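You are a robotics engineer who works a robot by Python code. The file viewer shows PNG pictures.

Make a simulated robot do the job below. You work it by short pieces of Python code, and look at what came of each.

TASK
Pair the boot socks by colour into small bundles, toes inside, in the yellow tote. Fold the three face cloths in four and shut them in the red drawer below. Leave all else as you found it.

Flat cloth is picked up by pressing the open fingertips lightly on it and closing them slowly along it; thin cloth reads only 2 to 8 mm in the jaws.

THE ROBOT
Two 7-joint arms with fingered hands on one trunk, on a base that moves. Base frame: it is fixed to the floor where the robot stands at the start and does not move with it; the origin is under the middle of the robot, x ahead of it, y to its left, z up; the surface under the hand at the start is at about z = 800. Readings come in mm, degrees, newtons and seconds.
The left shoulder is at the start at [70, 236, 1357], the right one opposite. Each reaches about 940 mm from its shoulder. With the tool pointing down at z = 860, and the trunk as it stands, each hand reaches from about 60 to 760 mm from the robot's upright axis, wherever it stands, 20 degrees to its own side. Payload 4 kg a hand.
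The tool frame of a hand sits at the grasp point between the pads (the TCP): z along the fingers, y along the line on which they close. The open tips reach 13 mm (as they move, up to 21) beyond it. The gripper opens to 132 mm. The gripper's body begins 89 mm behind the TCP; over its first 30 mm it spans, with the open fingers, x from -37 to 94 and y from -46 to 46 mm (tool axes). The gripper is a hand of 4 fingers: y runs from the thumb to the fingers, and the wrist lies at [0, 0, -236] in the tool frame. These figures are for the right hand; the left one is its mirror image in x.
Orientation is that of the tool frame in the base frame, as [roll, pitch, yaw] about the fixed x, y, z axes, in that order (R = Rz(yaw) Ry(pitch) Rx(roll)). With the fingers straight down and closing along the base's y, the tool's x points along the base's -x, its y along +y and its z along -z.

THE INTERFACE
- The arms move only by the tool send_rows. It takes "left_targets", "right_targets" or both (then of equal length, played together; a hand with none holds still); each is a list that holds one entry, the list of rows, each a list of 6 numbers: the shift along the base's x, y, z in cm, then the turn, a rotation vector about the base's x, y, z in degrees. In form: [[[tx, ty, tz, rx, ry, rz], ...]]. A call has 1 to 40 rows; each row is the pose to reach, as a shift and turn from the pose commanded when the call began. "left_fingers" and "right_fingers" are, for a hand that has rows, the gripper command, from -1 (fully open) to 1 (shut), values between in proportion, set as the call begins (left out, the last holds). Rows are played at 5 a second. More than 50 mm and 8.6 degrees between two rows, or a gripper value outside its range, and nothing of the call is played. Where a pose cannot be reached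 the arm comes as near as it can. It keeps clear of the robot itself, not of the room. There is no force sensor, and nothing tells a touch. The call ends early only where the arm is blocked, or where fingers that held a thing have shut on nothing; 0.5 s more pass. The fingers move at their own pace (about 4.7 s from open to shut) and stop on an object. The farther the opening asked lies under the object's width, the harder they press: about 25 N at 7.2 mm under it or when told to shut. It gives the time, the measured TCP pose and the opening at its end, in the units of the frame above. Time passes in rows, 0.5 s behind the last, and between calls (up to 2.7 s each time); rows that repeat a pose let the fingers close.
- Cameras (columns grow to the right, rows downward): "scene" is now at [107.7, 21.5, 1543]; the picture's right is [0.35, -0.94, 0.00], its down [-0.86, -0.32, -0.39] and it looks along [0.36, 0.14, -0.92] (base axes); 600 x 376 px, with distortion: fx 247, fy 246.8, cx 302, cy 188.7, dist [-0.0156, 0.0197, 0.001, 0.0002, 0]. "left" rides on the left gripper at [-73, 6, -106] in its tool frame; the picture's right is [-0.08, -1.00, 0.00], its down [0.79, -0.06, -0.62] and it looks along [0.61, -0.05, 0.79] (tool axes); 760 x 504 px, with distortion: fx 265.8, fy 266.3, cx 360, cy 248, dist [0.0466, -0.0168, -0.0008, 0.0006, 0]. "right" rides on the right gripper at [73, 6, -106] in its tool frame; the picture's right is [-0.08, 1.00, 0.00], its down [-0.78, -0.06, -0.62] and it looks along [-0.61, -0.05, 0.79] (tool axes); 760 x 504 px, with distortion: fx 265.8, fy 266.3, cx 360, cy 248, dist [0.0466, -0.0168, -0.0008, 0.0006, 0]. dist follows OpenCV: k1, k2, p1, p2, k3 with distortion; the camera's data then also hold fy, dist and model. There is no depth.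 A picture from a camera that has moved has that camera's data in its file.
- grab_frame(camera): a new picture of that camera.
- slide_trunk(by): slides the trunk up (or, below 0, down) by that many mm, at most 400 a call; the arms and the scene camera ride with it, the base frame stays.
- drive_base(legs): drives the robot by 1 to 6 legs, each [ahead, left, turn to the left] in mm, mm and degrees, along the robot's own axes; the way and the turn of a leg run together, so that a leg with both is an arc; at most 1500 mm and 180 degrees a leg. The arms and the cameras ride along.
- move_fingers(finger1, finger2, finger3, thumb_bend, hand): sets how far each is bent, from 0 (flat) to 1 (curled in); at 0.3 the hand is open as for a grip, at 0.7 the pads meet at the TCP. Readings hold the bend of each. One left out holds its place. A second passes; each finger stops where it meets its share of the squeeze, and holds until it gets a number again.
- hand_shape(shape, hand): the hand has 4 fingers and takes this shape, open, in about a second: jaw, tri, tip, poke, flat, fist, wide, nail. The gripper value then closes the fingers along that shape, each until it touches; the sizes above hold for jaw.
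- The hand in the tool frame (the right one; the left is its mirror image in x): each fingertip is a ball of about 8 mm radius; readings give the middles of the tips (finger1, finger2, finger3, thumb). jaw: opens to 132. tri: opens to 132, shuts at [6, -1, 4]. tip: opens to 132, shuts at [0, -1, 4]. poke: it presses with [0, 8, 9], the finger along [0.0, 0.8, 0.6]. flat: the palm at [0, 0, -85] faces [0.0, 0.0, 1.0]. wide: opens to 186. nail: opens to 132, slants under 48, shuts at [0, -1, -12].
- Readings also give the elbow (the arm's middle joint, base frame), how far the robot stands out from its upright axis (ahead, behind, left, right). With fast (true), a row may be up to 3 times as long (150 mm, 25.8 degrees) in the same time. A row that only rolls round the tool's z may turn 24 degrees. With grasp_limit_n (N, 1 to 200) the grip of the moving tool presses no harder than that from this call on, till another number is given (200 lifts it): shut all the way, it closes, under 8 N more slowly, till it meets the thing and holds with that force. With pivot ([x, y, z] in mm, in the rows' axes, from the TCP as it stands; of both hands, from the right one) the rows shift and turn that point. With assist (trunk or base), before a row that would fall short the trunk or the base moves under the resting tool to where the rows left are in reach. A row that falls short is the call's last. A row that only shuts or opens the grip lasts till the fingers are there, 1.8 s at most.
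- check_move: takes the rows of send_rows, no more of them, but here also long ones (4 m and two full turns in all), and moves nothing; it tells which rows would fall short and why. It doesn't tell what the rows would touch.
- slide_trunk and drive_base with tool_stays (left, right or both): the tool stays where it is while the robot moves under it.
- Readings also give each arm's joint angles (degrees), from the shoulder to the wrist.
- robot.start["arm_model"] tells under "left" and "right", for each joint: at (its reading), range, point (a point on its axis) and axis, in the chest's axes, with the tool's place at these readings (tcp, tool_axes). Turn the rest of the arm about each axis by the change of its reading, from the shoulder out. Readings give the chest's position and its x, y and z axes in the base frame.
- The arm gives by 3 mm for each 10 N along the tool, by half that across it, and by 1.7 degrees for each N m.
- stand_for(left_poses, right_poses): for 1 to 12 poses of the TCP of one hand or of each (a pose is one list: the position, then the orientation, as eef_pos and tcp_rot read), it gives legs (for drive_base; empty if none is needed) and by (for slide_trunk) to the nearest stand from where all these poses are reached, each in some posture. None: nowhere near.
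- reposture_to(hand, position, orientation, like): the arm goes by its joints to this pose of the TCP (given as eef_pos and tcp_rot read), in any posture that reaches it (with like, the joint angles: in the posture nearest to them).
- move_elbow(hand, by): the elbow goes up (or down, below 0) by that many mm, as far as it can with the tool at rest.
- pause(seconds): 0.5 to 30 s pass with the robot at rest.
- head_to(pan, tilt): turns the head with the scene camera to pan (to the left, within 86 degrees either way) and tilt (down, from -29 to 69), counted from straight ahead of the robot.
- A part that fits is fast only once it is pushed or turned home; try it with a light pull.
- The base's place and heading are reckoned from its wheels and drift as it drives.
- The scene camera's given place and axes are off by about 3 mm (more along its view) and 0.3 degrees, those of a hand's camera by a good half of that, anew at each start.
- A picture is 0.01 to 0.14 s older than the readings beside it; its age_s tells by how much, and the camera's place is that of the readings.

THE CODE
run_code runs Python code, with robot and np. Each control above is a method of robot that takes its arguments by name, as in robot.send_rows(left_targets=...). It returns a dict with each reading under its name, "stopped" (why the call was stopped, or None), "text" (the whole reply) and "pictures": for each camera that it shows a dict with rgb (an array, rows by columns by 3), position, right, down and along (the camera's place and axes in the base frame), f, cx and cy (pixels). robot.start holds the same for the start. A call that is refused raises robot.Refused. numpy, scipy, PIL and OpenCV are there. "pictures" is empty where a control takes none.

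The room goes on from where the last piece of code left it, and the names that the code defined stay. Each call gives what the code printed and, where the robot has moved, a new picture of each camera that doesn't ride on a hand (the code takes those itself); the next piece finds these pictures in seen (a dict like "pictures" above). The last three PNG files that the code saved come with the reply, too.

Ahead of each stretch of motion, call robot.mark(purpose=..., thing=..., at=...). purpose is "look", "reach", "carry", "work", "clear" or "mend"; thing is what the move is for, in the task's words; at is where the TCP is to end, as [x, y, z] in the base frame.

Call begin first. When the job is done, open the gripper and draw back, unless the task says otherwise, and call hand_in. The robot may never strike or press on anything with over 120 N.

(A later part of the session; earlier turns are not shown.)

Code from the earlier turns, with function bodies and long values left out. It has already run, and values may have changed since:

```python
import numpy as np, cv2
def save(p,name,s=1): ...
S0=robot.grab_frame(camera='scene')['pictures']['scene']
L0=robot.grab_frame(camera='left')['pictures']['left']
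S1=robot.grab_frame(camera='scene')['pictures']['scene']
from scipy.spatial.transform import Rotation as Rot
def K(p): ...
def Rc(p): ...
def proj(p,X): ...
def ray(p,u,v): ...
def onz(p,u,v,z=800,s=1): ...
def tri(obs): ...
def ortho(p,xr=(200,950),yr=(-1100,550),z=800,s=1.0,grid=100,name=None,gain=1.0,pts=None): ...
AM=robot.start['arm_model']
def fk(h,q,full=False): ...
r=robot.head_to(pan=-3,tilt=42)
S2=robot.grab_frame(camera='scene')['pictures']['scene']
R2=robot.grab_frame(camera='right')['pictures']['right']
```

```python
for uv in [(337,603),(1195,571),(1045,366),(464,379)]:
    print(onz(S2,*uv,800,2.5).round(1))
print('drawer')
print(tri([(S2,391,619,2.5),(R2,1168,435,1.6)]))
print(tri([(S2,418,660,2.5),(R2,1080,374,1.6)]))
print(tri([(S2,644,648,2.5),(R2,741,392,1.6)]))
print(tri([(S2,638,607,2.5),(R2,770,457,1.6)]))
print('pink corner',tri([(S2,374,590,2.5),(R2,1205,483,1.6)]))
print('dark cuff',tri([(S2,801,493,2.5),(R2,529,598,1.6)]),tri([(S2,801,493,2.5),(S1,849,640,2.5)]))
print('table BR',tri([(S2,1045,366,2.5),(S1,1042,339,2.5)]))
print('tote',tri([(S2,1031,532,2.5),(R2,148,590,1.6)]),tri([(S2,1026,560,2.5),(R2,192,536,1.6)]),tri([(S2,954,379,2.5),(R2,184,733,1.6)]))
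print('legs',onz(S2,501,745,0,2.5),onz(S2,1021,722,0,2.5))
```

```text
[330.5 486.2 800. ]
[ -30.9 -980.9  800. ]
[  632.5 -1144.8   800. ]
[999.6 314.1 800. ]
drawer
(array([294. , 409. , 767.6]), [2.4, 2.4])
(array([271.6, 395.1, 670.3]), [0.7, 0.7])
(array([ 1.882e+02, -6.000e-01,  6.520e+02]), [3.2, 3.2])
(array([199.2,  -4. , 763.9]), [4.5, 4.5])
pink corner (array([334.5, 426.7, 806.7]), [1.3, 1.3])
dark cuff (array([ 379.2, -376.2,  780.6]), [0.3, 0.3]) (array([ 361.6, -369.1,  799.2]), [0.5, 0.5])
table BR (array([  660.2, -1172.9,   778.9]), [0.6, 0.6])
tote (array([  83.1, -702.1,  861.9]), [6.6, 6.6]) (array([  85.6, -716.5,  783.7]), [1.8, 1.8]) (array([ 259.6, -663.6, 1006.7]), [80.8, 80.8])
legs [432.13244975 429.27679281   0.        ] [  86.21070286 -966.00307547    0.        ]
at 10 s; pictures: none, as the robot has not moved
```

```python
TH=-13.9; ORG=np.array([149.8,-247.4,0.])
RT=Rot.from_euler('z',TH,degrees=True).as_matrix()
def b2t(X): return (np.asarray(X,float)-ORG)@RT
def t2b(X): return np.asarray(X,float)@RT.T+ORG
def T(p):
    q=dict(p); q['position']=b2t(p['position'])
    for k in ('right','down','along'): q[k]=RT.T@np.asarray(p[k],float)
    return q
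def pic(c): return T(robot.grab_frame(camera=c)['pictures'][c])
def top(p,name='a.png',xr=(-100,750),yr=(-800,800),z=800,s=.9,grid=100,gain=1.2,pts=None):
    return ortho(p,xr,yr,z,s,grid,name,gain,pts)
top(T(S2),'a.png');top(T(S1),'b.png');top(T(R2),'c.png');
for X in [(294,409,767),(271.6,395,670),(188,0,652),(199,-4,764),(432,429,0),(86,-966,0),(-613,14,0),(0,0,0)]: print(b2t(X).round())
```

```text
[-18. 672. 767.]
[-36. 653. 670.]
[-22. 249. 652.]
[-11. 248. 764.]
[111. 724.   0.]
[ 111. -713.    0.]
[-803.   70.    0.]
[-205.  204.    0.]
at 10 s; pictures: a.png, b.png, c.png
```

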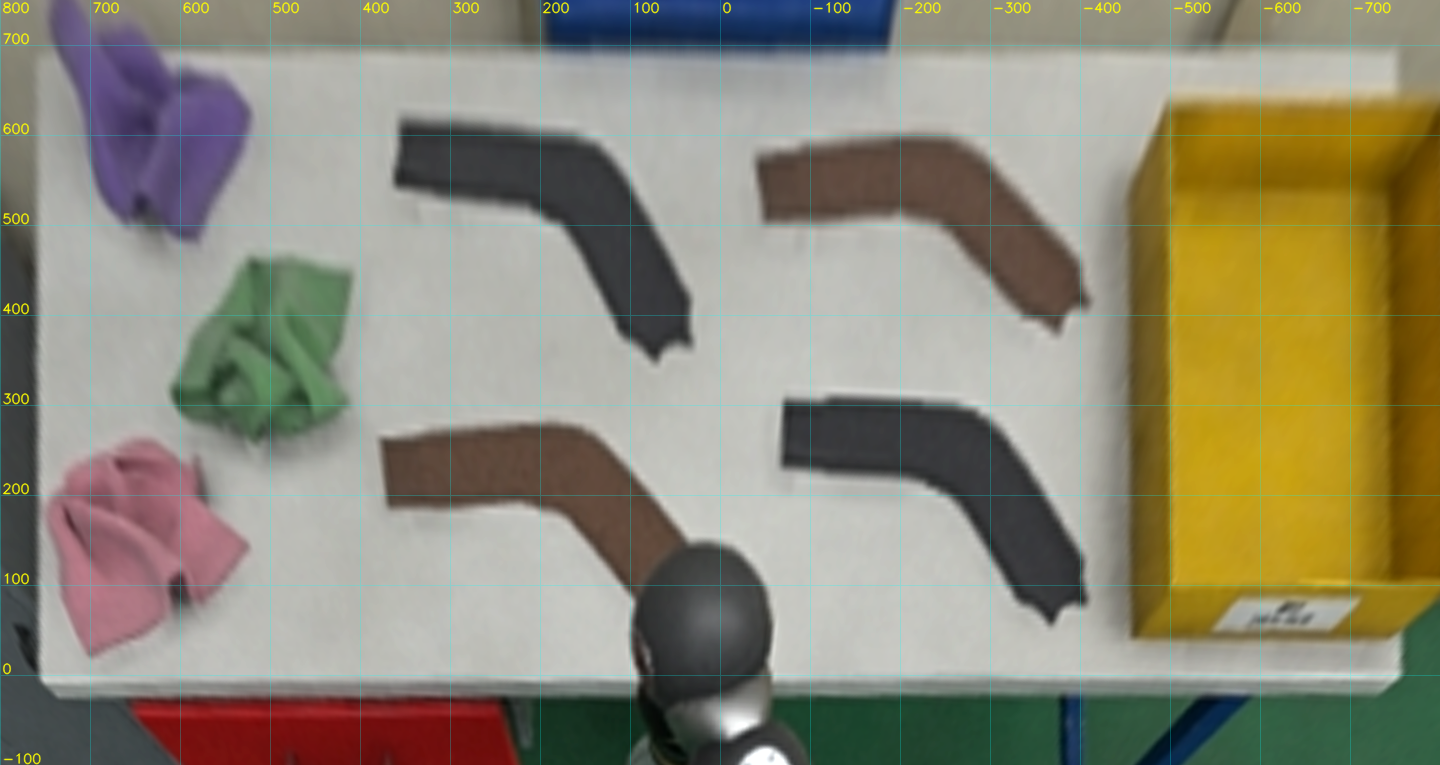

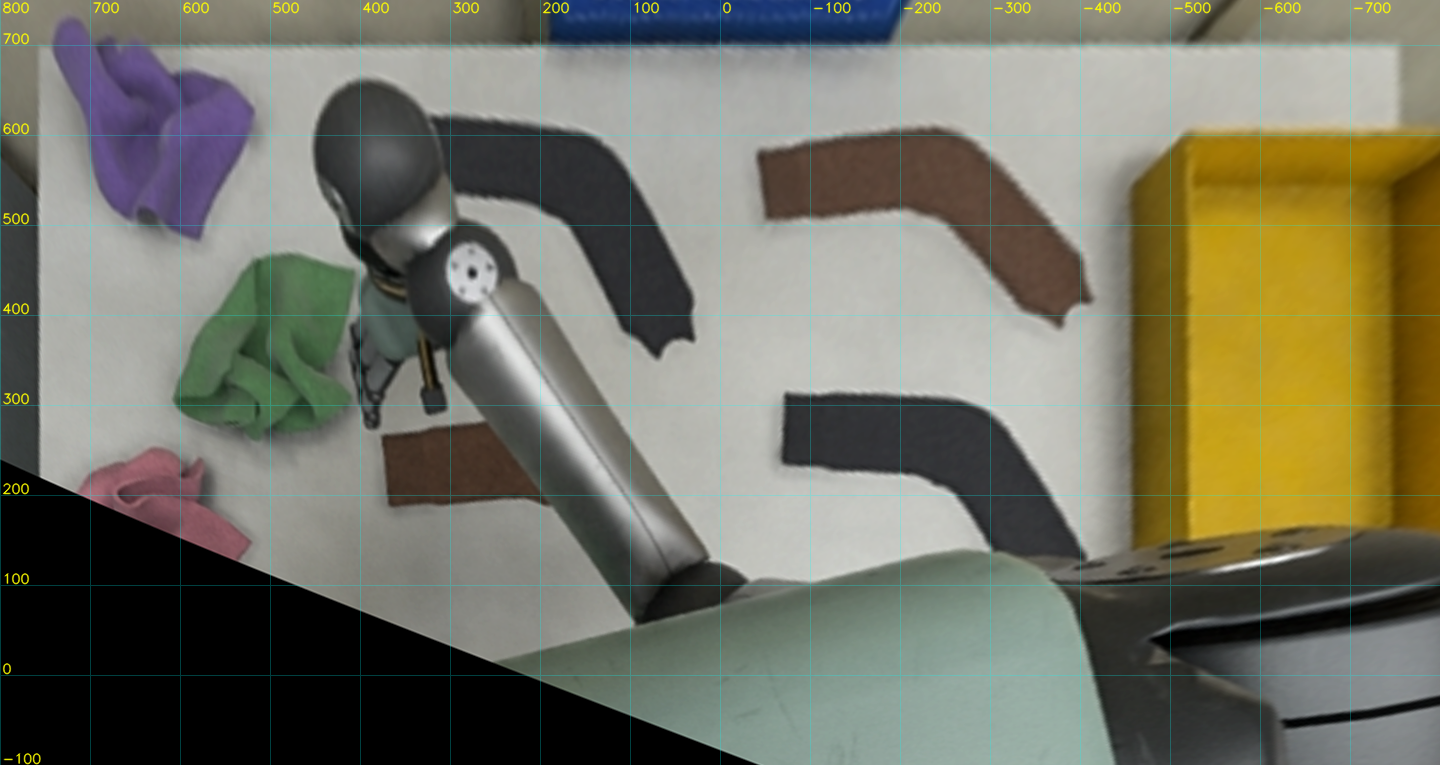

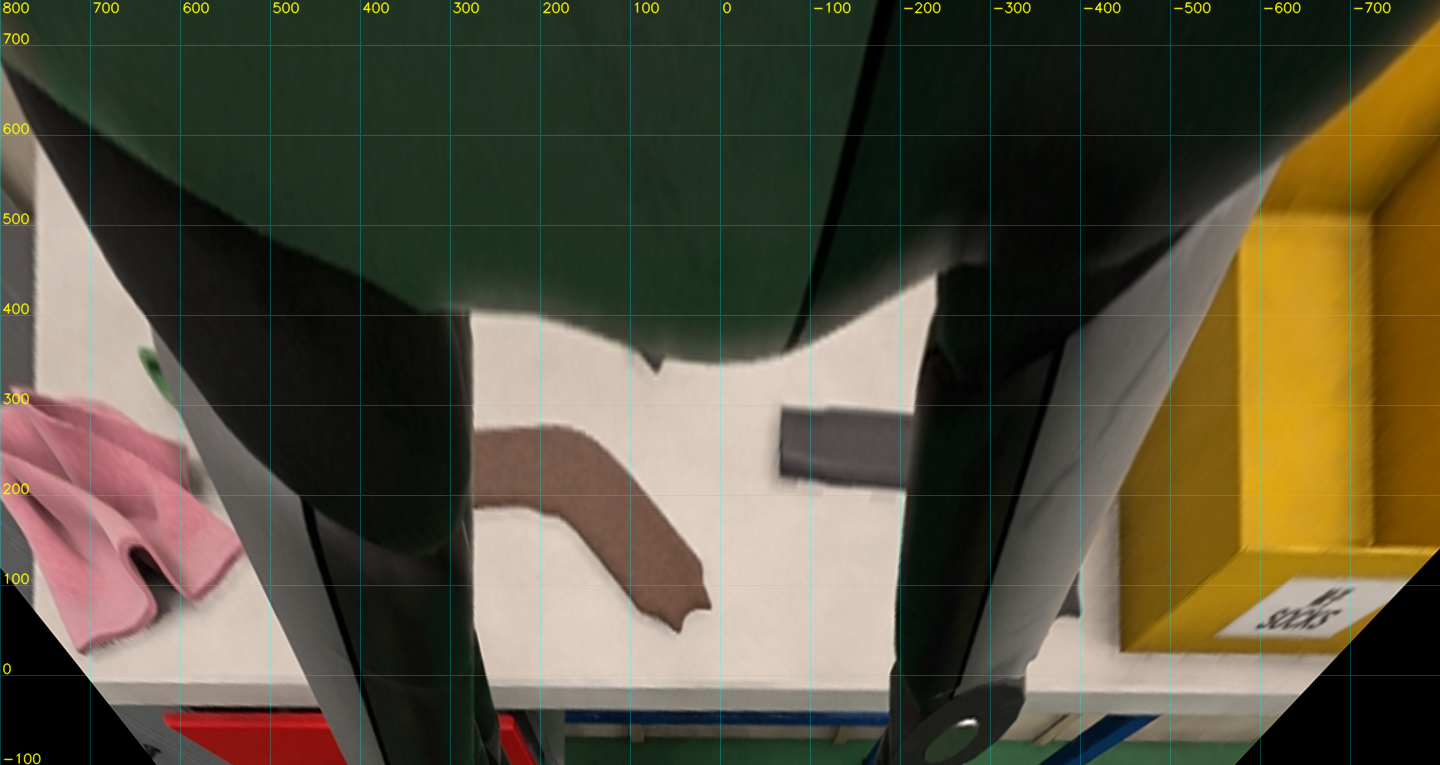

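```python
from scipy.optimize import least_squares
def Rdown(yaw,tx=0,ty=0):
    # yaw=0: fingers side at +y, tool x = -x ; tx,ty extra tilt about x,y of the frame
    return Rot.from_rotvec([np.radians(tx),np.radians(ty),0]).as_matrix()@Rot.from_euler('z',yaw,degrees=True).as_matrix()@np.diag([-1.,1,-1])
def ik(h,P,R,q0,ez=None,w=0.02):
    lo,hi=np.array(AM[h]['range']).T
    def f(q):
        p,r,pts=fk(h,q,True)
        e=list(p-P)+list(200*Rot.from_matrix(r@R.T).as_rotvec())
        if ez is not None: e.append(0.3*(pts[3][2]-ez))
        else: e+=list(w*(q-q0))
        return e
    s=least_squares(f,np.clip(q0,lo+.5,hi-.5),bounds=(lo,hi))
    return s.x,np.linalg.norm(s.fun[:6]),fk(h,s.x,True)[2][3]
q0=np.array([14,10,-28,99,6,-100,-67.])
for P in [(300,-200,-590),(450,-200,-590),(600,-200,-590),(680,-200,-540),(450,-200,-450),(450,-200,-350),(600,-200,-400),(450,50,-450)]:
    print(P)
    for ez in (-330,-280,-230,-180,-130,-80):
        q,e,el=ik('right',np.array(P,float),Rdown(0),q0,ez)
        print('   ',ez,q.round(),round(e,1),el.round())
```

```text
(300, -200, -590)
    -330 [ -22.   10.  -21.  115.   40.  -92. -107.] 0.0 [ -34. -285. -330.]
    -280 [-26.   4.  -8. 117.  -0. -90. -81.] 2.4 [ -58. -256. -325.]
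    -230 [  -8.   22.  -44.  111.   84. -100. -127.] 7.8 [  45. -349. -329.]
    -180 [  -6.   25.  -48.  111.   84. -101. -123.] 12.3 [  57. -362. -325.]
    -130 [  -3.   27.  -52.  112.   84. -103. -119.] 17.2 [  69. -374. -320.]
    -80 [  -0.   30.  -56.  112.   84. -104. -115.] 22.4 [  82. -385. -315.]
(450, -200, -590)
    -330 [  10.    4.  -26.   84.   84.  -98. -149.] 0.3 [ 155. -248. -337.]
    -280 [  11.    5.  -27.   83.   84.  -99. -148.] 2.8 [ 159. -253. -336.]
    -230 [  11.    6.  -29.   82.   84. -101. -146.] 5.7 [ 164. -259. -334.]
    -180 [  12.    7.  -31.   82.   84. -103. -145.] 8.9 [ 169. -265. -332.]
    -130 [  14.    9.  -33.   81.   84. -105. -143.] 12.4 [ 175. -271. -330.]
    -80 [  15.   10.  -36.   81.   84. -107. -142.] 16.1 [ 180. -277. -327.]
(600, -200, -590)
    -330 [ 25.  -2.  -4.  62.  -0. -86. -86.] 2.4 [ 241. -225. -302.]
    -280 [  30.   -9.   -2.   53.   47.  -81. -131.] 0.0 [ 268. -184. -280.]
    -230 [  42.  -18.   25.   41.   68.  -58. -164.] 0.0 [ 312. -142. -230.]
    -180 [  49.  -20.   44.   36.   70.  -42. -172.] 4.7 [ 336. -139. -200.]
    -130 [  57.  -15.   59.   21.   69.  -29. -172.] 14.4 [ 365. -171. -169.]
    -80 [  63.   -6.   72.    2.   67.  -14. -169.] 16.7 [ 383. -229. -148.]
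(680, -200, -540)
    -330 [ 38.  -2.  -3.  49.  -0. -85. -87.] 11.6 [ 306. -222. -253.]
    -280 [ 40.  -2.  -3.  45.  -0. -84. -87.] 6.2 [ 316. -222. -244.]
    -230 [ 43.  -1.  -3.  40.  -7. -83. -80.] 0.0 [ 329. -227. -230.]
    -180 [ 54.   4. -14.  23. -44. -70. -43.] 0.0 [ 365. -254. -180.]
    -130 [  63.   -9.   23.    5.   48.  -56. -136.] 0.0 [ 388. -197. -130.]
    -80 [  65.   -8.   27.    2.   50.  -52. -139.] 2.7 [ 393. -203. -120.]
(450, -200, -450)
    -330 [   2.   -0.   -5.  114.    0. -115.  -85.] 4.5 [ 112. -232. -346.]
    -280 [   5.   12.  -20.  114.   30. -115.  -97.] 9.1 [ 126. -299. -338.]
    -230 [   8.   19.  -30.  113.   46. -115. -103.] 15.5 [ 141. -334. -326.]
    -180 [  11.   24.  -38.  114.   58. -115. -106.] 22.6 [ 156. -360. -313.]
    -130 [  16.   29.  -48.  114.   69. -115. -108.] 30.9 [ 173. -385. -297.]
    -80 [  22.   34.  -60.  116.   80. -115. -109.] 41.2 [ 196. -408. -275.]
(450, -200, -350)
    -330 [  -0.    0.   -5.  129.    0. -115.  -85.] 55.0 [  99. -234. -347.]
    -280 [   0.    0.   -5.  129.    0. -115.  -85.] 55.0 [  99. -234. -347.]
    -230 [   0.    0.   -6.  128.    0. -115.  -85.] 55.0 [ 100. -234. -347.]
    -180 [   1.  -23.   16.  129.  -36. -115.  -77.] 59.9 [ 107. -108. -322.]
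    -130 [  24.   42.  -59.  132.   71. -115.  -95.] 72.4 [ 196. -447. -247.]
    -80 [  38.   47.  -79.  134.   84. -115.  -93.] 78.6 [ 234. -468. -201.]
(600, -200, -400)
    -330 [  28.   -2.   -3.   87.   -0. -115.  -86.] 3.0 [ 259. -223. -291.]
    -280 [  29.   -2.   -4.   86.    0. -115.  -86.] 1.1 [ 263. -223. -288.]
    -230 [  31.    3.  -13.   84.   22. -115. -100.] 5.6 [ 271. -247. -283.]
    -180 [  32.    5.  -17.   82.   31. -115. -105.] 10.3 [ 278. -255. -277.]
    -130 [  34.    5.  -20.   80.   37. -115. -110.] 15.3 [ 285. -259. -271.]
    -80 [  36.    6.  -23.   77.   43. -115. -114.] 20.6 [ 293. -260. -265.]
(450, 50, -450)
    -330 [  14.  -10.  -36.   95.   -0. -112.  -53.] 0.4 [ 175. -156. -322.]
    -280 [  24.   -3.  -54.   92.   43. -115.  -78.] 2.3 [ 224. -190. -308.]
    -230 [  25.   -3.  -56.   91.   48. -115.  -81.] 6.1 [ 231. -192. -305.]
    -180 [  27.   -3.  -58.   90.   52. -115.  -84.] 9.7 [ 237. -193. -301.]
    -130 [  28.   -3.  -60.   89.   56. -115.  -86.] 13.2 [ 242. -193. -298.]
    -80 [  29.   -3.  -62.   88.   59. -115.  -87.] 16.7 [ 247. -193. -295.]
at 10 s; pictures: none, as the robot has not moved
```

```python
L2=pic('left'); save(L2,'left.png',1.6)
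print(L2['position'])
print(robot.stand_for(left_poses=[list(t2b([575,320,815]))+[180,0,166]],right_poses=[list(t2b([400,70,815]))+[180,0,103]]))
```

```text
[-385.5348714   418.54003743 1024.1       ]
{'stopped': None, 'text': 'legs: [[825.0, 0.0, 0.0]]\nby: -200.0', 'legs': [[825.0, 0.0, 0.0]], 'by': -200.0, 'pictures': {}}
at 10 s; pictures: scene, left.png
```

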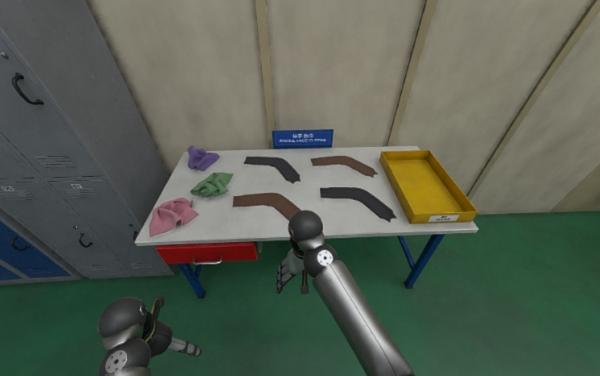

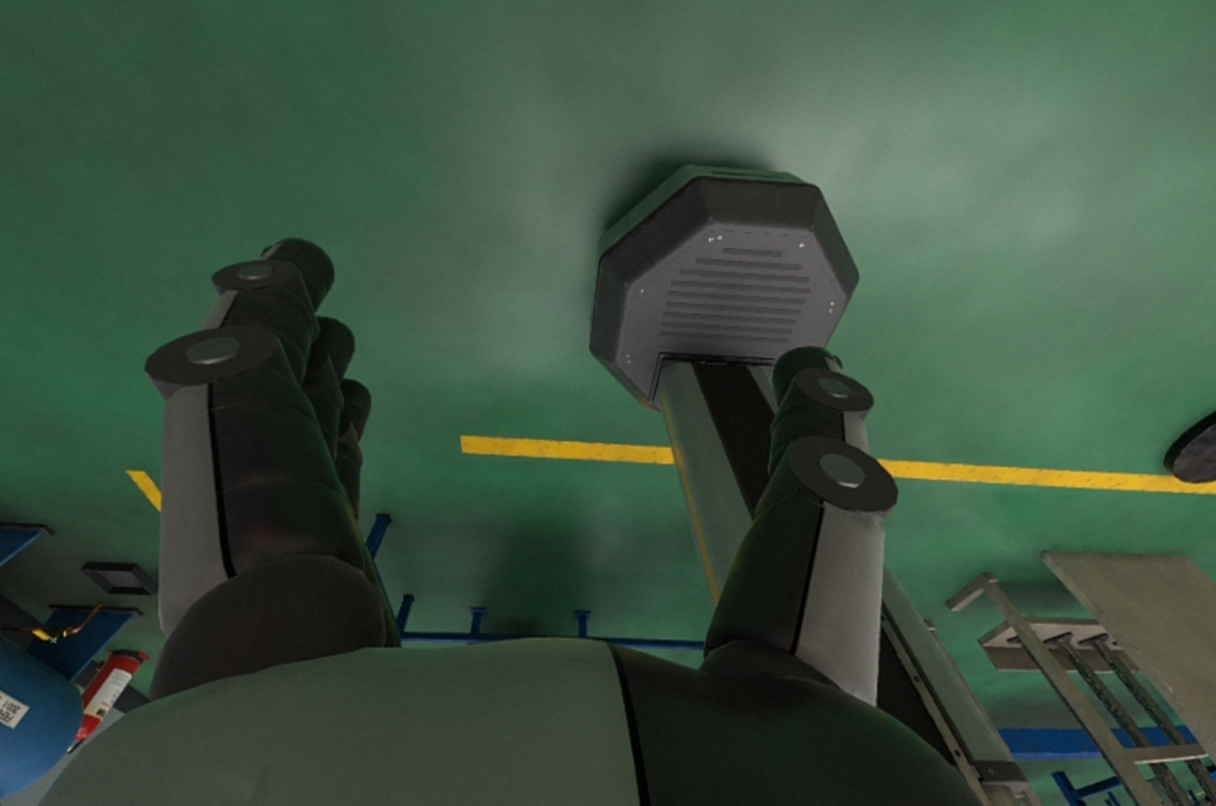

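```python
from scipy.interpolate import PchipInterpolator, CubicSpline
from scipy.spatial.transform import Slerp
st=r; cmd={}
HS=('left','right')
def meas(h,s=None):
    s=s or st
    return b2t(s[h+'_eef_pos']),RT.T@Rot.from_euler('xyz',s[h+'_tcp_rot'],degrees=True).as_matrix()
def sync(*hs):
    for h in (hs or HS): cmd[h]=meas(h)
def base():
    x,y,a=st['robot x, y, heading']; p=b2t([x,y,0]); return np.array([p[0],p[1],a-TH])
def tips(h):
    P,R=meas(h); return P+np.array(st[h+'_fingertips'])@R.T
def show(*hs):
    if st.get('stopped'): print('STOPPED',st['stopped'])
    for k in st:
        if 'short' in k or 'note' in k: print(k,st[k])
    for h in (hs or HS):
        P,R=meas(h)
        print(h,P.round(1),'err',(P-cmd[h][0]).round(1),round(np.degrees(Rot.from_matrix(R@cmd[h][1].T).magnitude()),1),'w',st[h+'_width'],'bend',st[h+'_bend'],'q',np.round(st[h+'_joint angles']).astype(int).tolist())
        print('    tips',st[h+'_fingertips'],'low',(tips(h)[:,2]-8).round(1))
    print('t',st['clock'],'base',base().round(1),'chest z',st['chest position'][2])
def upd(r):
    global st
    st=r; return r
def drive(x,y,a=0,**kw):
    b=base(); da=a-b[2]; d=np.array([x-b[0],y-b[1]])
    m=np.radians(b[2]+da/2); c,s=np.cos(m),np.sin(m)
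    k=1 if abs(da)<1e-3 else np.radians(da/2)/np.sin(np.radians(da/2))
    leg=[float(k*(c*d[0]+s*d[1])),float(k*(-s*d[0]+c*d[1])),float(da)]
    upd(robot.drive_base(legs=[leg],**kw)); sync()
def trunk(z,**kw):
    upd(robot.slide_trunk(by=float(z-st['chest position'][2]),**kw)); sync()
def mark(purpose,thing,at): robot.mark(purpose=purpose,thing=thing,at=[float(round(v)) for v in t2b(at)])
def gv(w): return float(np.clip(1-2*w/132.,-1,1))
def path(h,wps,n=None,v=30.,w=6.,ease=True):
    """wps: list of (P,R) ; smooth path from the commanded pose; returns list of (P,R) per row"""
    Ps=[cmd[h][0]];Rs=[cmd[h][1]]
    for q in wps:
        if isinstance(q,tuple) and len(q)==2: P,R=q
        else: P,R=q,None
        Ps.append(np.asarray(P,float)); Rs.append(Rs[-1] if R is None else R)
    Ps=np.array(Ps); RR=Rot.from_matrix(np.array(Rs))
    d=np.maximum(np.linalg.norm(np.diff(Ps,axis=0),axis=1)/v,np.degrees((RR[1:]*RR[:-1].inv()).magnitude())/w)+1e-3
    s=np.r_[0,np.cumsum(d)]
    if n is None: n=max(1,int(np.ceil(s[-1]*(1.25 if ease else 1))))
    t=np.arange(1,n+1)/n
    if ease: t=0.6*t+0.4*(3*t*t-2*t**3)
    t=np.clip(t*s[-1],0,s[-1])
    PP=PchipInterpolator(s,Ps)(t); QQ=Slerp(s,RR)(t).as_matrix()
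    return list(zip(PP,QQ))
def rows(h,pl):
    P0,R0=cmd[h]
    return [[[float(x) for x in list(RT@(P-P0)/10)+list(RT@np.degrees(Rot.from_matrix(R@R0.T).as_rotvec()))] for P,R in pl]]
def play(L=None,R=None,lw=None,rw=None,check=False,**kw):
    a={}
    if L is not None and R is not None:
        n=max(len(L),len(R)); L=L+[L[-1]]*(n-len(L)); R=R+[R[-1]]*(n-len(R))
    if L is not None: a['left_targets']=rows('left',L)
    if R is not None: a['right_targets']=rows('right',R)
    if check:
        t=robot.check_move(**a)['text']; print('\n'.join(l for l in t.split('\n') if 'fingertips' not in l)); return 'would fall short' not in t
    if lw is not None: a['left_fingers']=gv(lw)
    if rw is not None: a['right_fingers']=gv(rw)
    upd(robot.send_rows(**a,**kw))
    if L is not None: cmd['left']=L[-1]
    if R is not None: cmd['right']=R[-1]
    odd=[l for l in st['text'].split('\n') if not l.startswith(('clock','left_','right_','trunk travel','robot x','stands out','chest','head pan'))]
    if odd: print('NOTE',odd)
def go(L=None,R=None,lw=None,rw=None,v=30.,w=6.,n=None,check=False,ease=True,**kw):
    if n is None:
        n=max([len(path(h,x,None,v,w,ease)) for h,x in zip(HS,(L,R)) if x is not None])
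    return play(None if L is None else path('left',L,n,v,w,ease),None if R is None else path('right',R,n,v,w,ease),lw,rw,check,**kw)
sync()
mark('reach','far dark sock',[400,70,900])
drive(-70,170,0)
show()
S=pic('scene'); top(S,'a.png'); 
```

```text
left [282.5 506.1 918.6] err [0. 0. 0.] 0.0 w 131.9 bend [0.3, 0.3, 0.3, 0.3] q [-15, -3, 17, 117, 6, -102, 67]
    tips [[-22.9, 73.3, 5.2], [0.6, 74.1, 4.9], [22.8, 73.5, 4.9], [-0.2, -75.8, 4.4]] low [905.5 906.  906.1 905.9]
right [ 419.5  137.6 1009. ] err [0. 0. 0.] 0.0 w 131.9 bend [0.3, 0.3, 0.3, 0.3] q [14, -5, -28, 99, 6, -114, -67]
    tips [[22.7, 73.8, 5.2], [-0.4, 74.6, 5.4], [-23.3, 74.2, 5.6], [-0.1, -74.3, 4.1]] low [996.2 996.  995.7 996.5]
t 14.1 base [-6.050e+01  1.634e+02  1.000e-01] chest z 1456.0
at 14 s; pictures: scene, a.png
```

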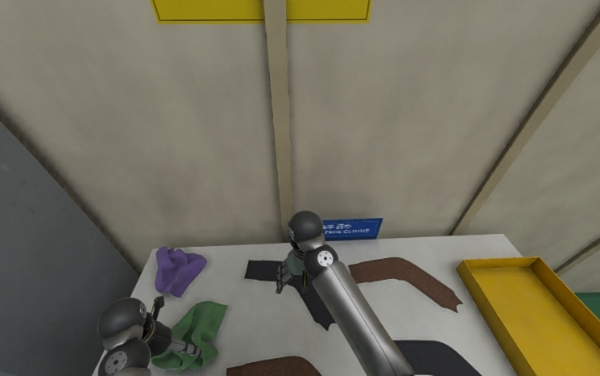

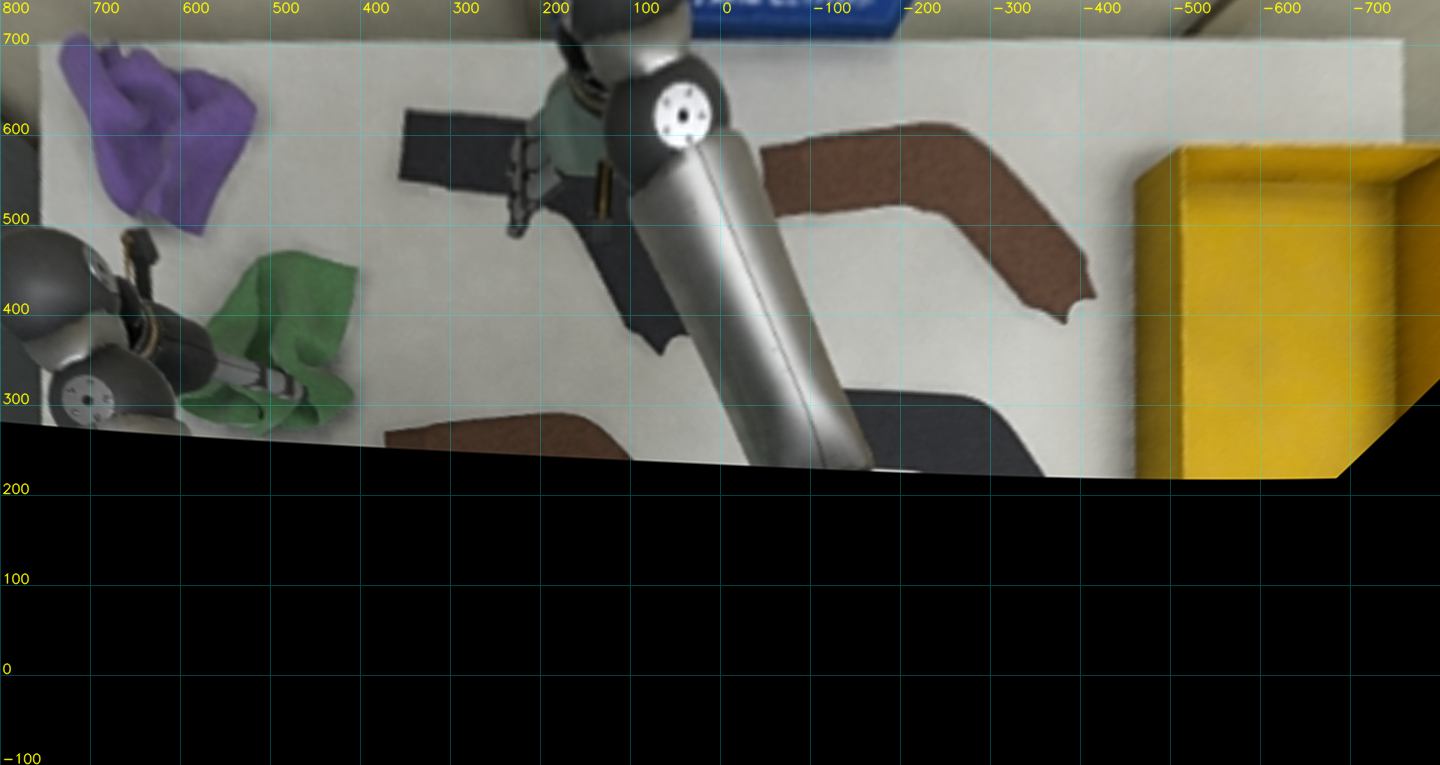

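```python
np.set_printoptions(suppress=True,precision=1)
mark('reach','far dark sock, cuff and toe',[416,72,822])
L=[([450,400,945],Rdown(-3)),([585,308,925],Rdown(-6))]; R=[([416,72,925],Rdown(-62))]
if go(L,R,check=True):
    go(L,R,lw=56,rw=56)
    show()
    trunk(1400)
    upd(robot.head_to(pan=0,tilt=52)); sync()
    show()
    S=pic('scene');PL=pic('left');PR=pic('right')
    top(S,'a.png',xr=(250,750),yr=(-150,550),s=1.8,grid=50); save(PL,'left.png',1.5);save(PR,'right.png',1.5)
```

```text
every row is in reach
NOTE ["left joints allow a turn about the tool's z of: [360.0, -140.0]", "right joints allow a turn about the tool's z of: [230.0, -160.0]"]
left [586.2 307.8 925.1] err [ 1.2 -0.2  0.1] 0.1 w 56.0 bend [0.53, 0.53, 0.53, 0.53] q [34, -6, -8, 56, 8, -91, 87]
    tips [[-22.9, 36.6, 6.5], [0.0, 35.8, 5.1], [22.9, 36.3, 4.9], [0.3, -37.2, 2.8]] low [910.6 911.9 912.1 914.4]
right [416.8  71.8 924.6] err [ 0.8 -0.2 -0.4] 0.1 w 56.0 bend [0.53, 0.53, 0.53, 0.53] q [9, 2, -29, 95, 27, -103, -26]
    tips [[22.6, 35.9, 5.1], [0.7, 36.5, 4.5], [-23.1, 35.9, 4.6], [0.6, -37.6, 3.5]] low [911.5 912.1 912.  913.1]
t 18.5 base [-60.3 163.4   0.1] chest z 1456.0
left [586.5 308.  869.2] err [0. 0. 0.] 0.0 w 56.0 bend [0.53, 0.53, 0.53, 0.53] q [34, -6, -8, 56, 7, -91, 87]
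    tips [[-22.9, 36.6, 6.5], [0.0, 35.8, 5.1], [22.9, 36.3, 4.9], [0.3, -37.2, 2.8]] low [854.6 856.  856.2 858.5]
right [416.8  71.8 869.2] err [0. 0. 0.] 0.0 w 56.0 bend [0.53, 0.53, 0.53, 0.53] q [10, 2, -30, 95, 29, -104, -28]
    tips [[22.6, 35.9, 5.1], [0.7, 36.5, 4.5], [-23.1, 35.9, 4.6], [0.6, -37.6, 3.5]] low [856.1 856.7 856.6 857.7]
t 20.9 base [-60.3 163.4   0.1] chest z 1399.7
at 21 s; pictures: scene, a.png, left.png, right.png
```

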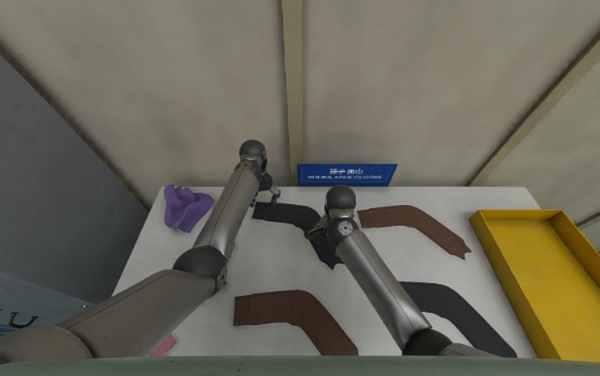

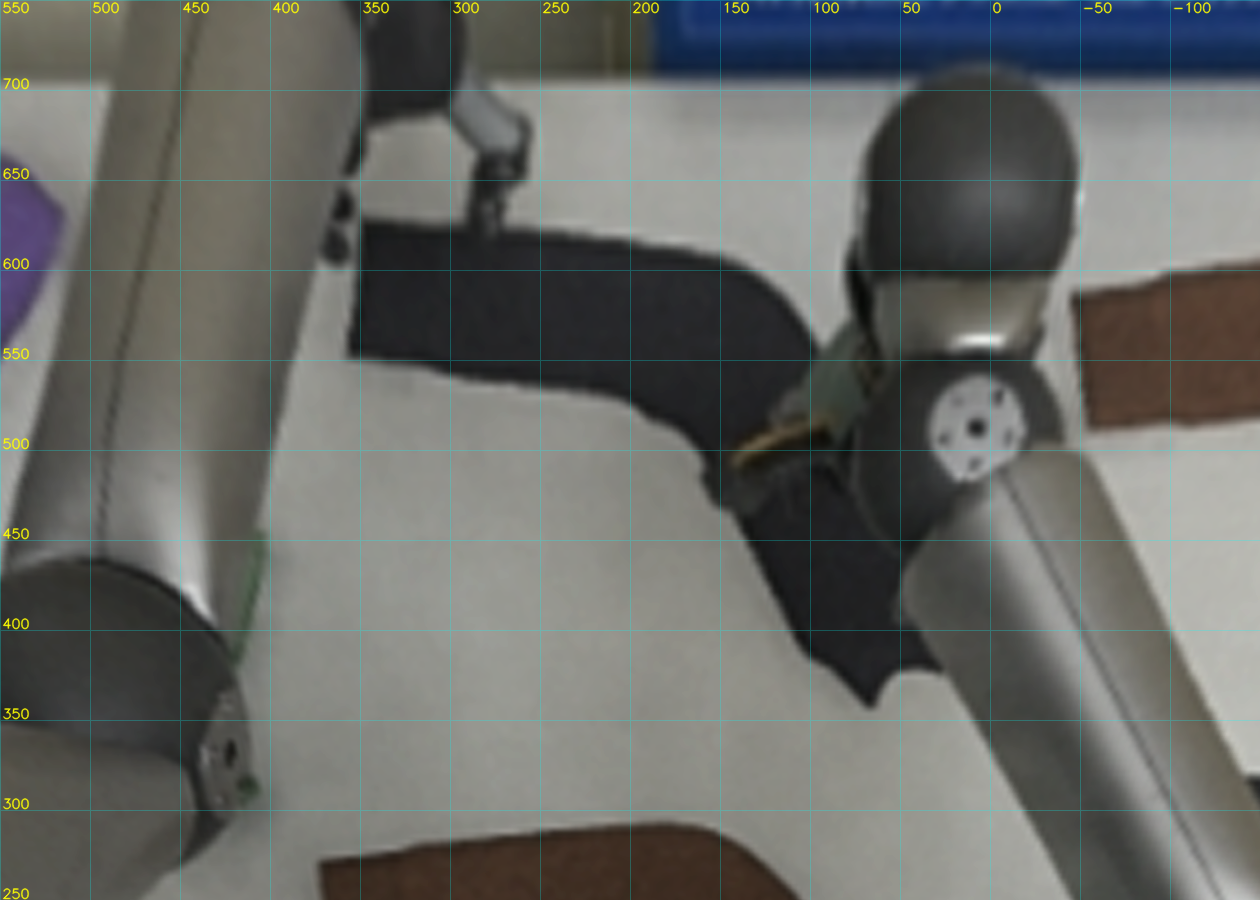

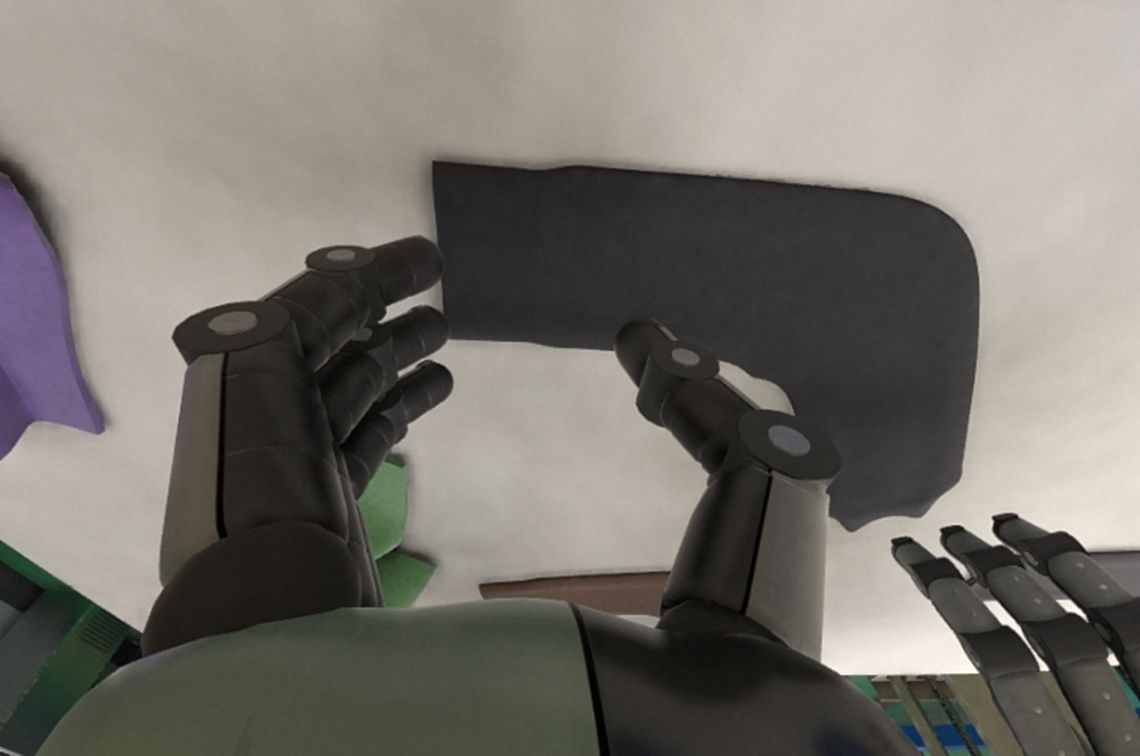

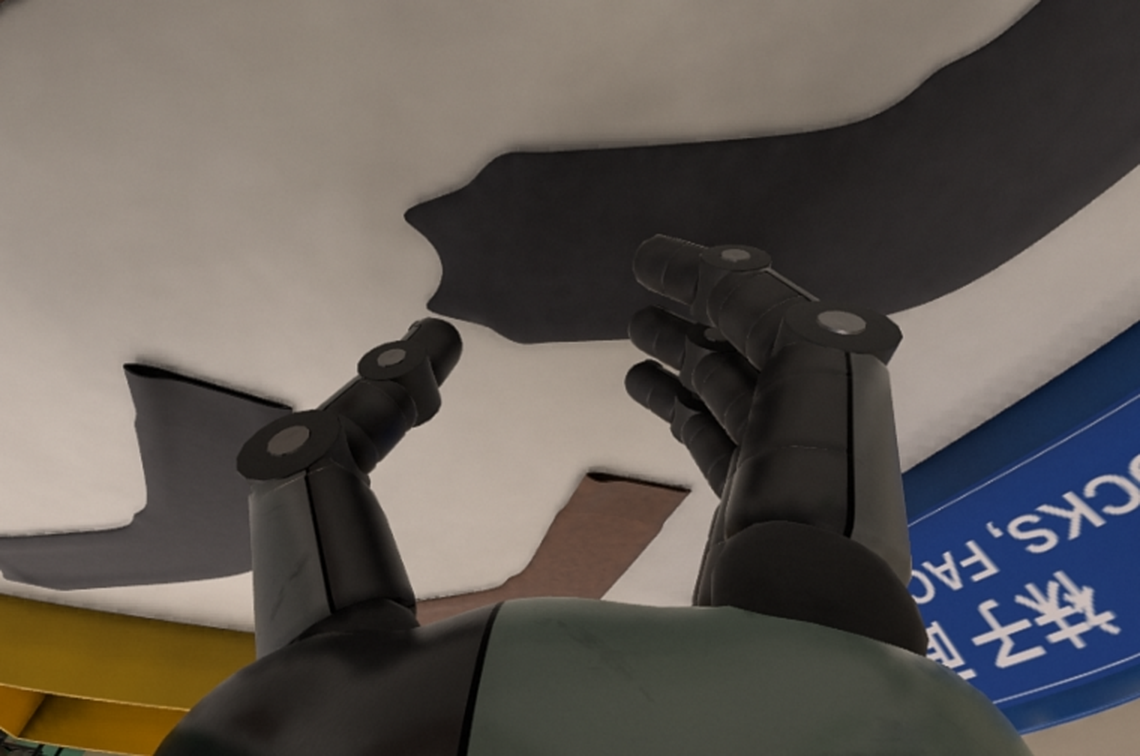

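```python
def o2p(p,x,y,z=800): return (p,)+tuple(proj(p,[x,y,z]))
print('cuff far',tri([(PL,433,161,1.5),o2p(S,628,350)]))
print('cuff near',tri([(PL,444,338,1.5),o2p(S,551,357)]))
print('toe1',tri([(PR,404,215,1.5),o2p(S,357,66),(PL,852,531,1.5)]),tri([(PR,404,215,1.5),(PL,852,531,1.5)]))
print('toe2',tri([(PR,427,305,1.5),(PL,922,517,1.5)]))
print('Ccuff',tri([(PR,691,490,1.5),o2p(S,586,-46)]),tri([(PR,589,473,1.5),o2p(S,510,-54)]))
top(PL,'a.png',xr=(300,700),yr=(-50,450),s=2,grid=50,gain=1.6,z=803,pts=tips('left'));top(PR,'b.png',xr=(300,700),yr=(-50,450),s=2,grid=50,gain=1.6,z=803,pts=tips('right'));
```

```text
cuff far (array([628.5, 349.5, 799.1]), [0.7, 0.7])
cuff near (array([549.1, 357.1, 803.4]), [0.9, 0.9])
toe1 (array([356. ,  66.6, 799.3]), [0.9, 1.3, 1.5]) (array([354.8,  66.2, 798. ]), [0.8, 0.8])
toe2 (array([374.8,  26.3, 798.5]), [0.9, 0.9])
Ccuff (array([589.3, -47.2, 795.2]), [0.2, 0.2]) (array([508.4, -53.6, 801.6]), [0.6, 0.6])
at 21 s; pictures: a.png, b.png
```

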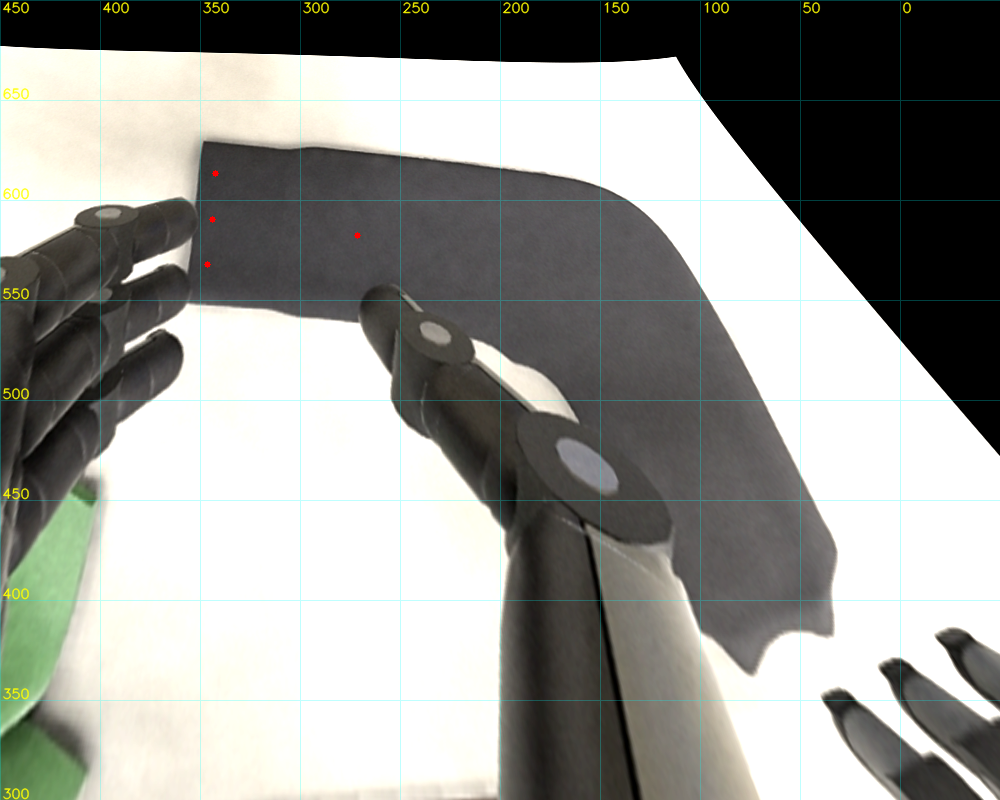

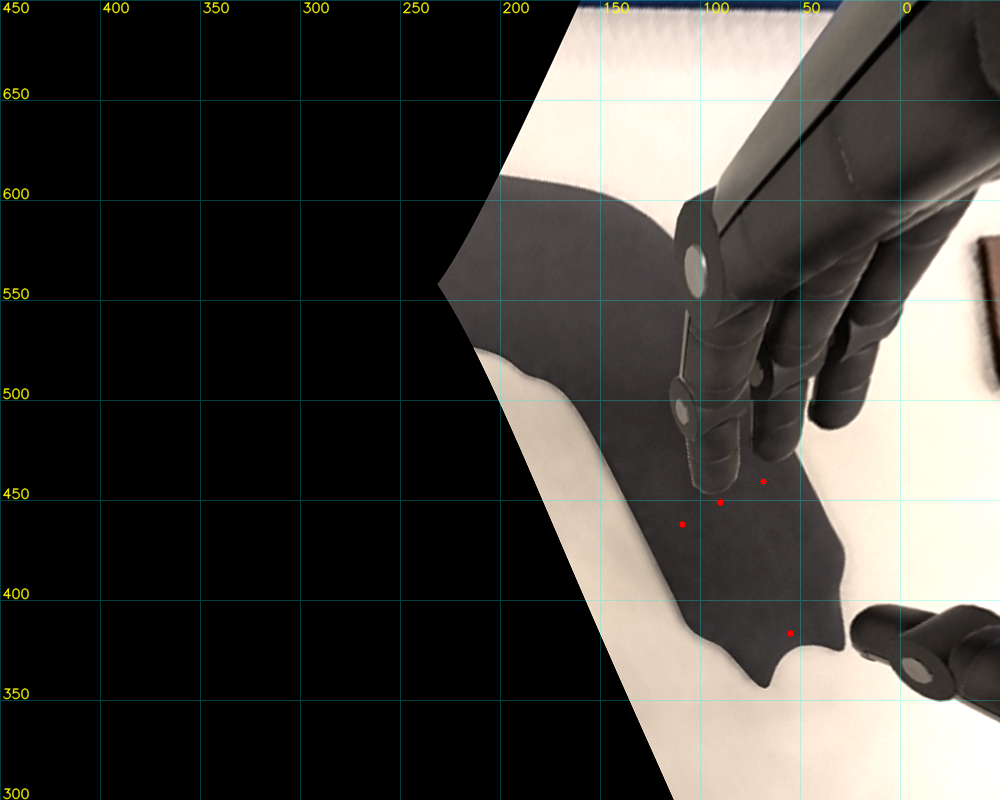

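```python
go([[585,300,840],[585,300,812]],[[423,75,840],[423,75,812]],v=14)
show()
PL=pic('left');PR=pic('right');save(PL,'left.png',1.3);save(PR,'right.png',1.3)
```

```text
NOTE ["left joints allow a turn about the tool's z of: [320.0, -130.0]", "right joints allow a turn about the tool's z of: [100.0, -230.0]"]
left [585.3 299.3 814.7] err [ 0.3 -0.7  2.7] 0.2 w 56.0 bend [0.53, 0.53, 0.53, 0.53] q [37, -7, -7, 43, 7, -80, 88]
    tips [[-22.9, 36.6, 6.5], [0.0, 35.8, 5.1], [22.9, 36.3, 4.9], [0.3, -37.2, 2.8]] low [800.2 801.5 801.7 804. ]
right [423.3  74.8 814.9] err [ 0.3 -0.2  2.9] 0.4 w 56.0 bend [0.53, 0.53, 0.53, 0.53] q [8, -2, -25, 85, 28, -93, -30]
    tips [[22.6, 35.9, 5.1], [0.7, 36.5, 4.5], [-23.1, 35.9, 4.6], [0.0, -38.2, 2.4]] low [802.1 802.7 802.6 804.2]
t 22.5 base [-60.3 163.4   0.1] chest z 1400.2
at 22 s; pictures: scene, left.png, right.png
```

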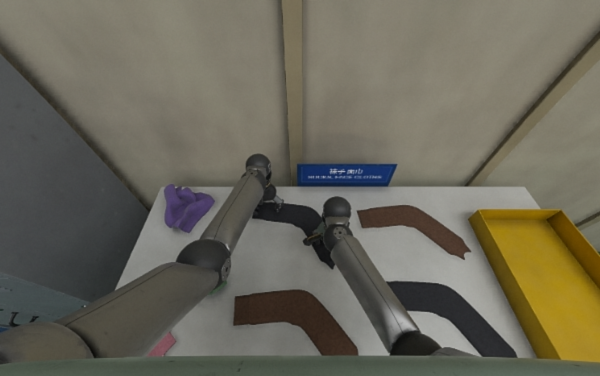

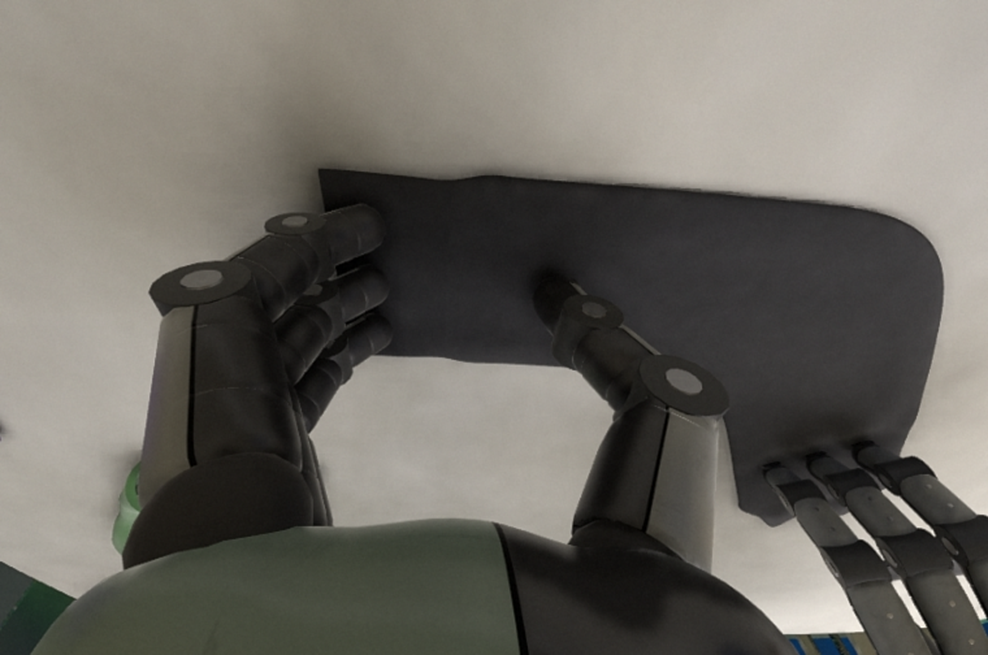

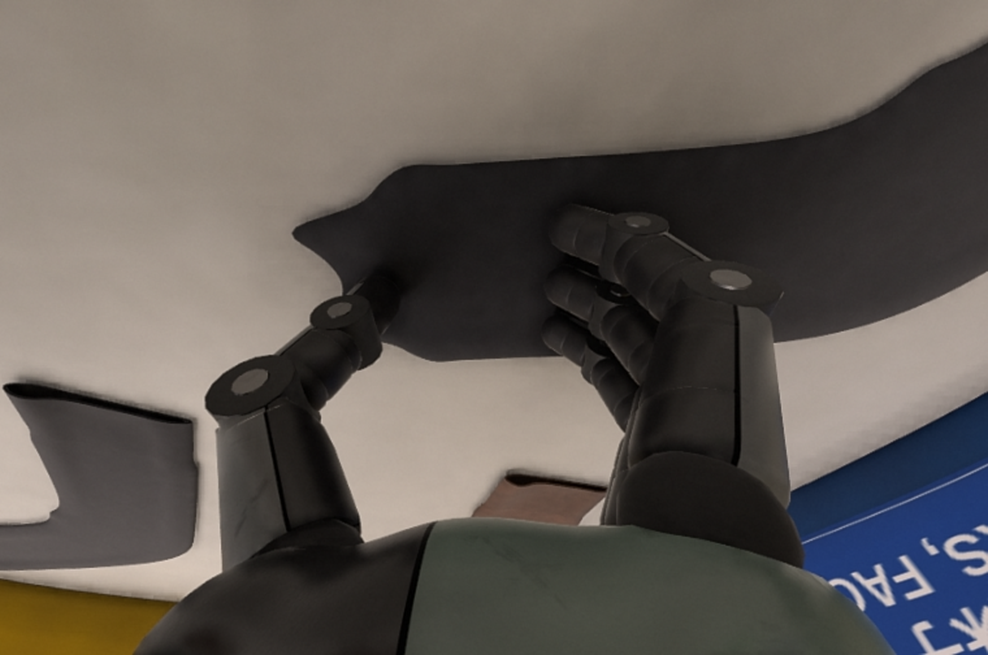

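```python
def hold(h,n=2): return [cmd[h]]*n
def hands(s=1.3):
    global PL,PR
    PL=pic('left');PR=pic('right');save(PL,'left.png',s);save(PR,'right.png',s)
play(hold('left'),hold('right'),lw=0,rw=0)
show(); hands()
```

```text
NOTE ["left joints allow a turn about the tool's z of: [320.0, -130.0]", "right joints allow a turn about the tool's z of: [100.0, -230.0]"]
left [584.7 297.5 814.5] err [-0.3 -2.5  2.5] 0.3 w 3.1 bend [0.79, 0.72, 0.78, 0.65] q [37, -7, -8, 43, 7, -80, 88]
    tips [[-22.9, -11.9, -1.6], [0.4, 3.0, 5.0], [23.0, -8.9, -2.1], [-0.4, -14.6, 2.2]] low [808.2 801.5 808.5 804.3]
right [423.4  75.5 815.2] err [0.4 0.5 3.2] 0.4 w 0.0 bend [0.77, 0.65, 0.76, 0.71] q [8, -2, -25, 85, 28, -94, -30]
    tips [[23.1, -6.8, -0.3], [0.0, 16.1, 4.9], [-22.6, -4.0, 0.4], [0.2, -1.7, 0.9]] low [807.5 802.4 806.7 806.3]
t 27.1 base [-60.3 163.4   0.1] chest z 1399.9
at 27 s; pictures: scene, left.png, right.png
```

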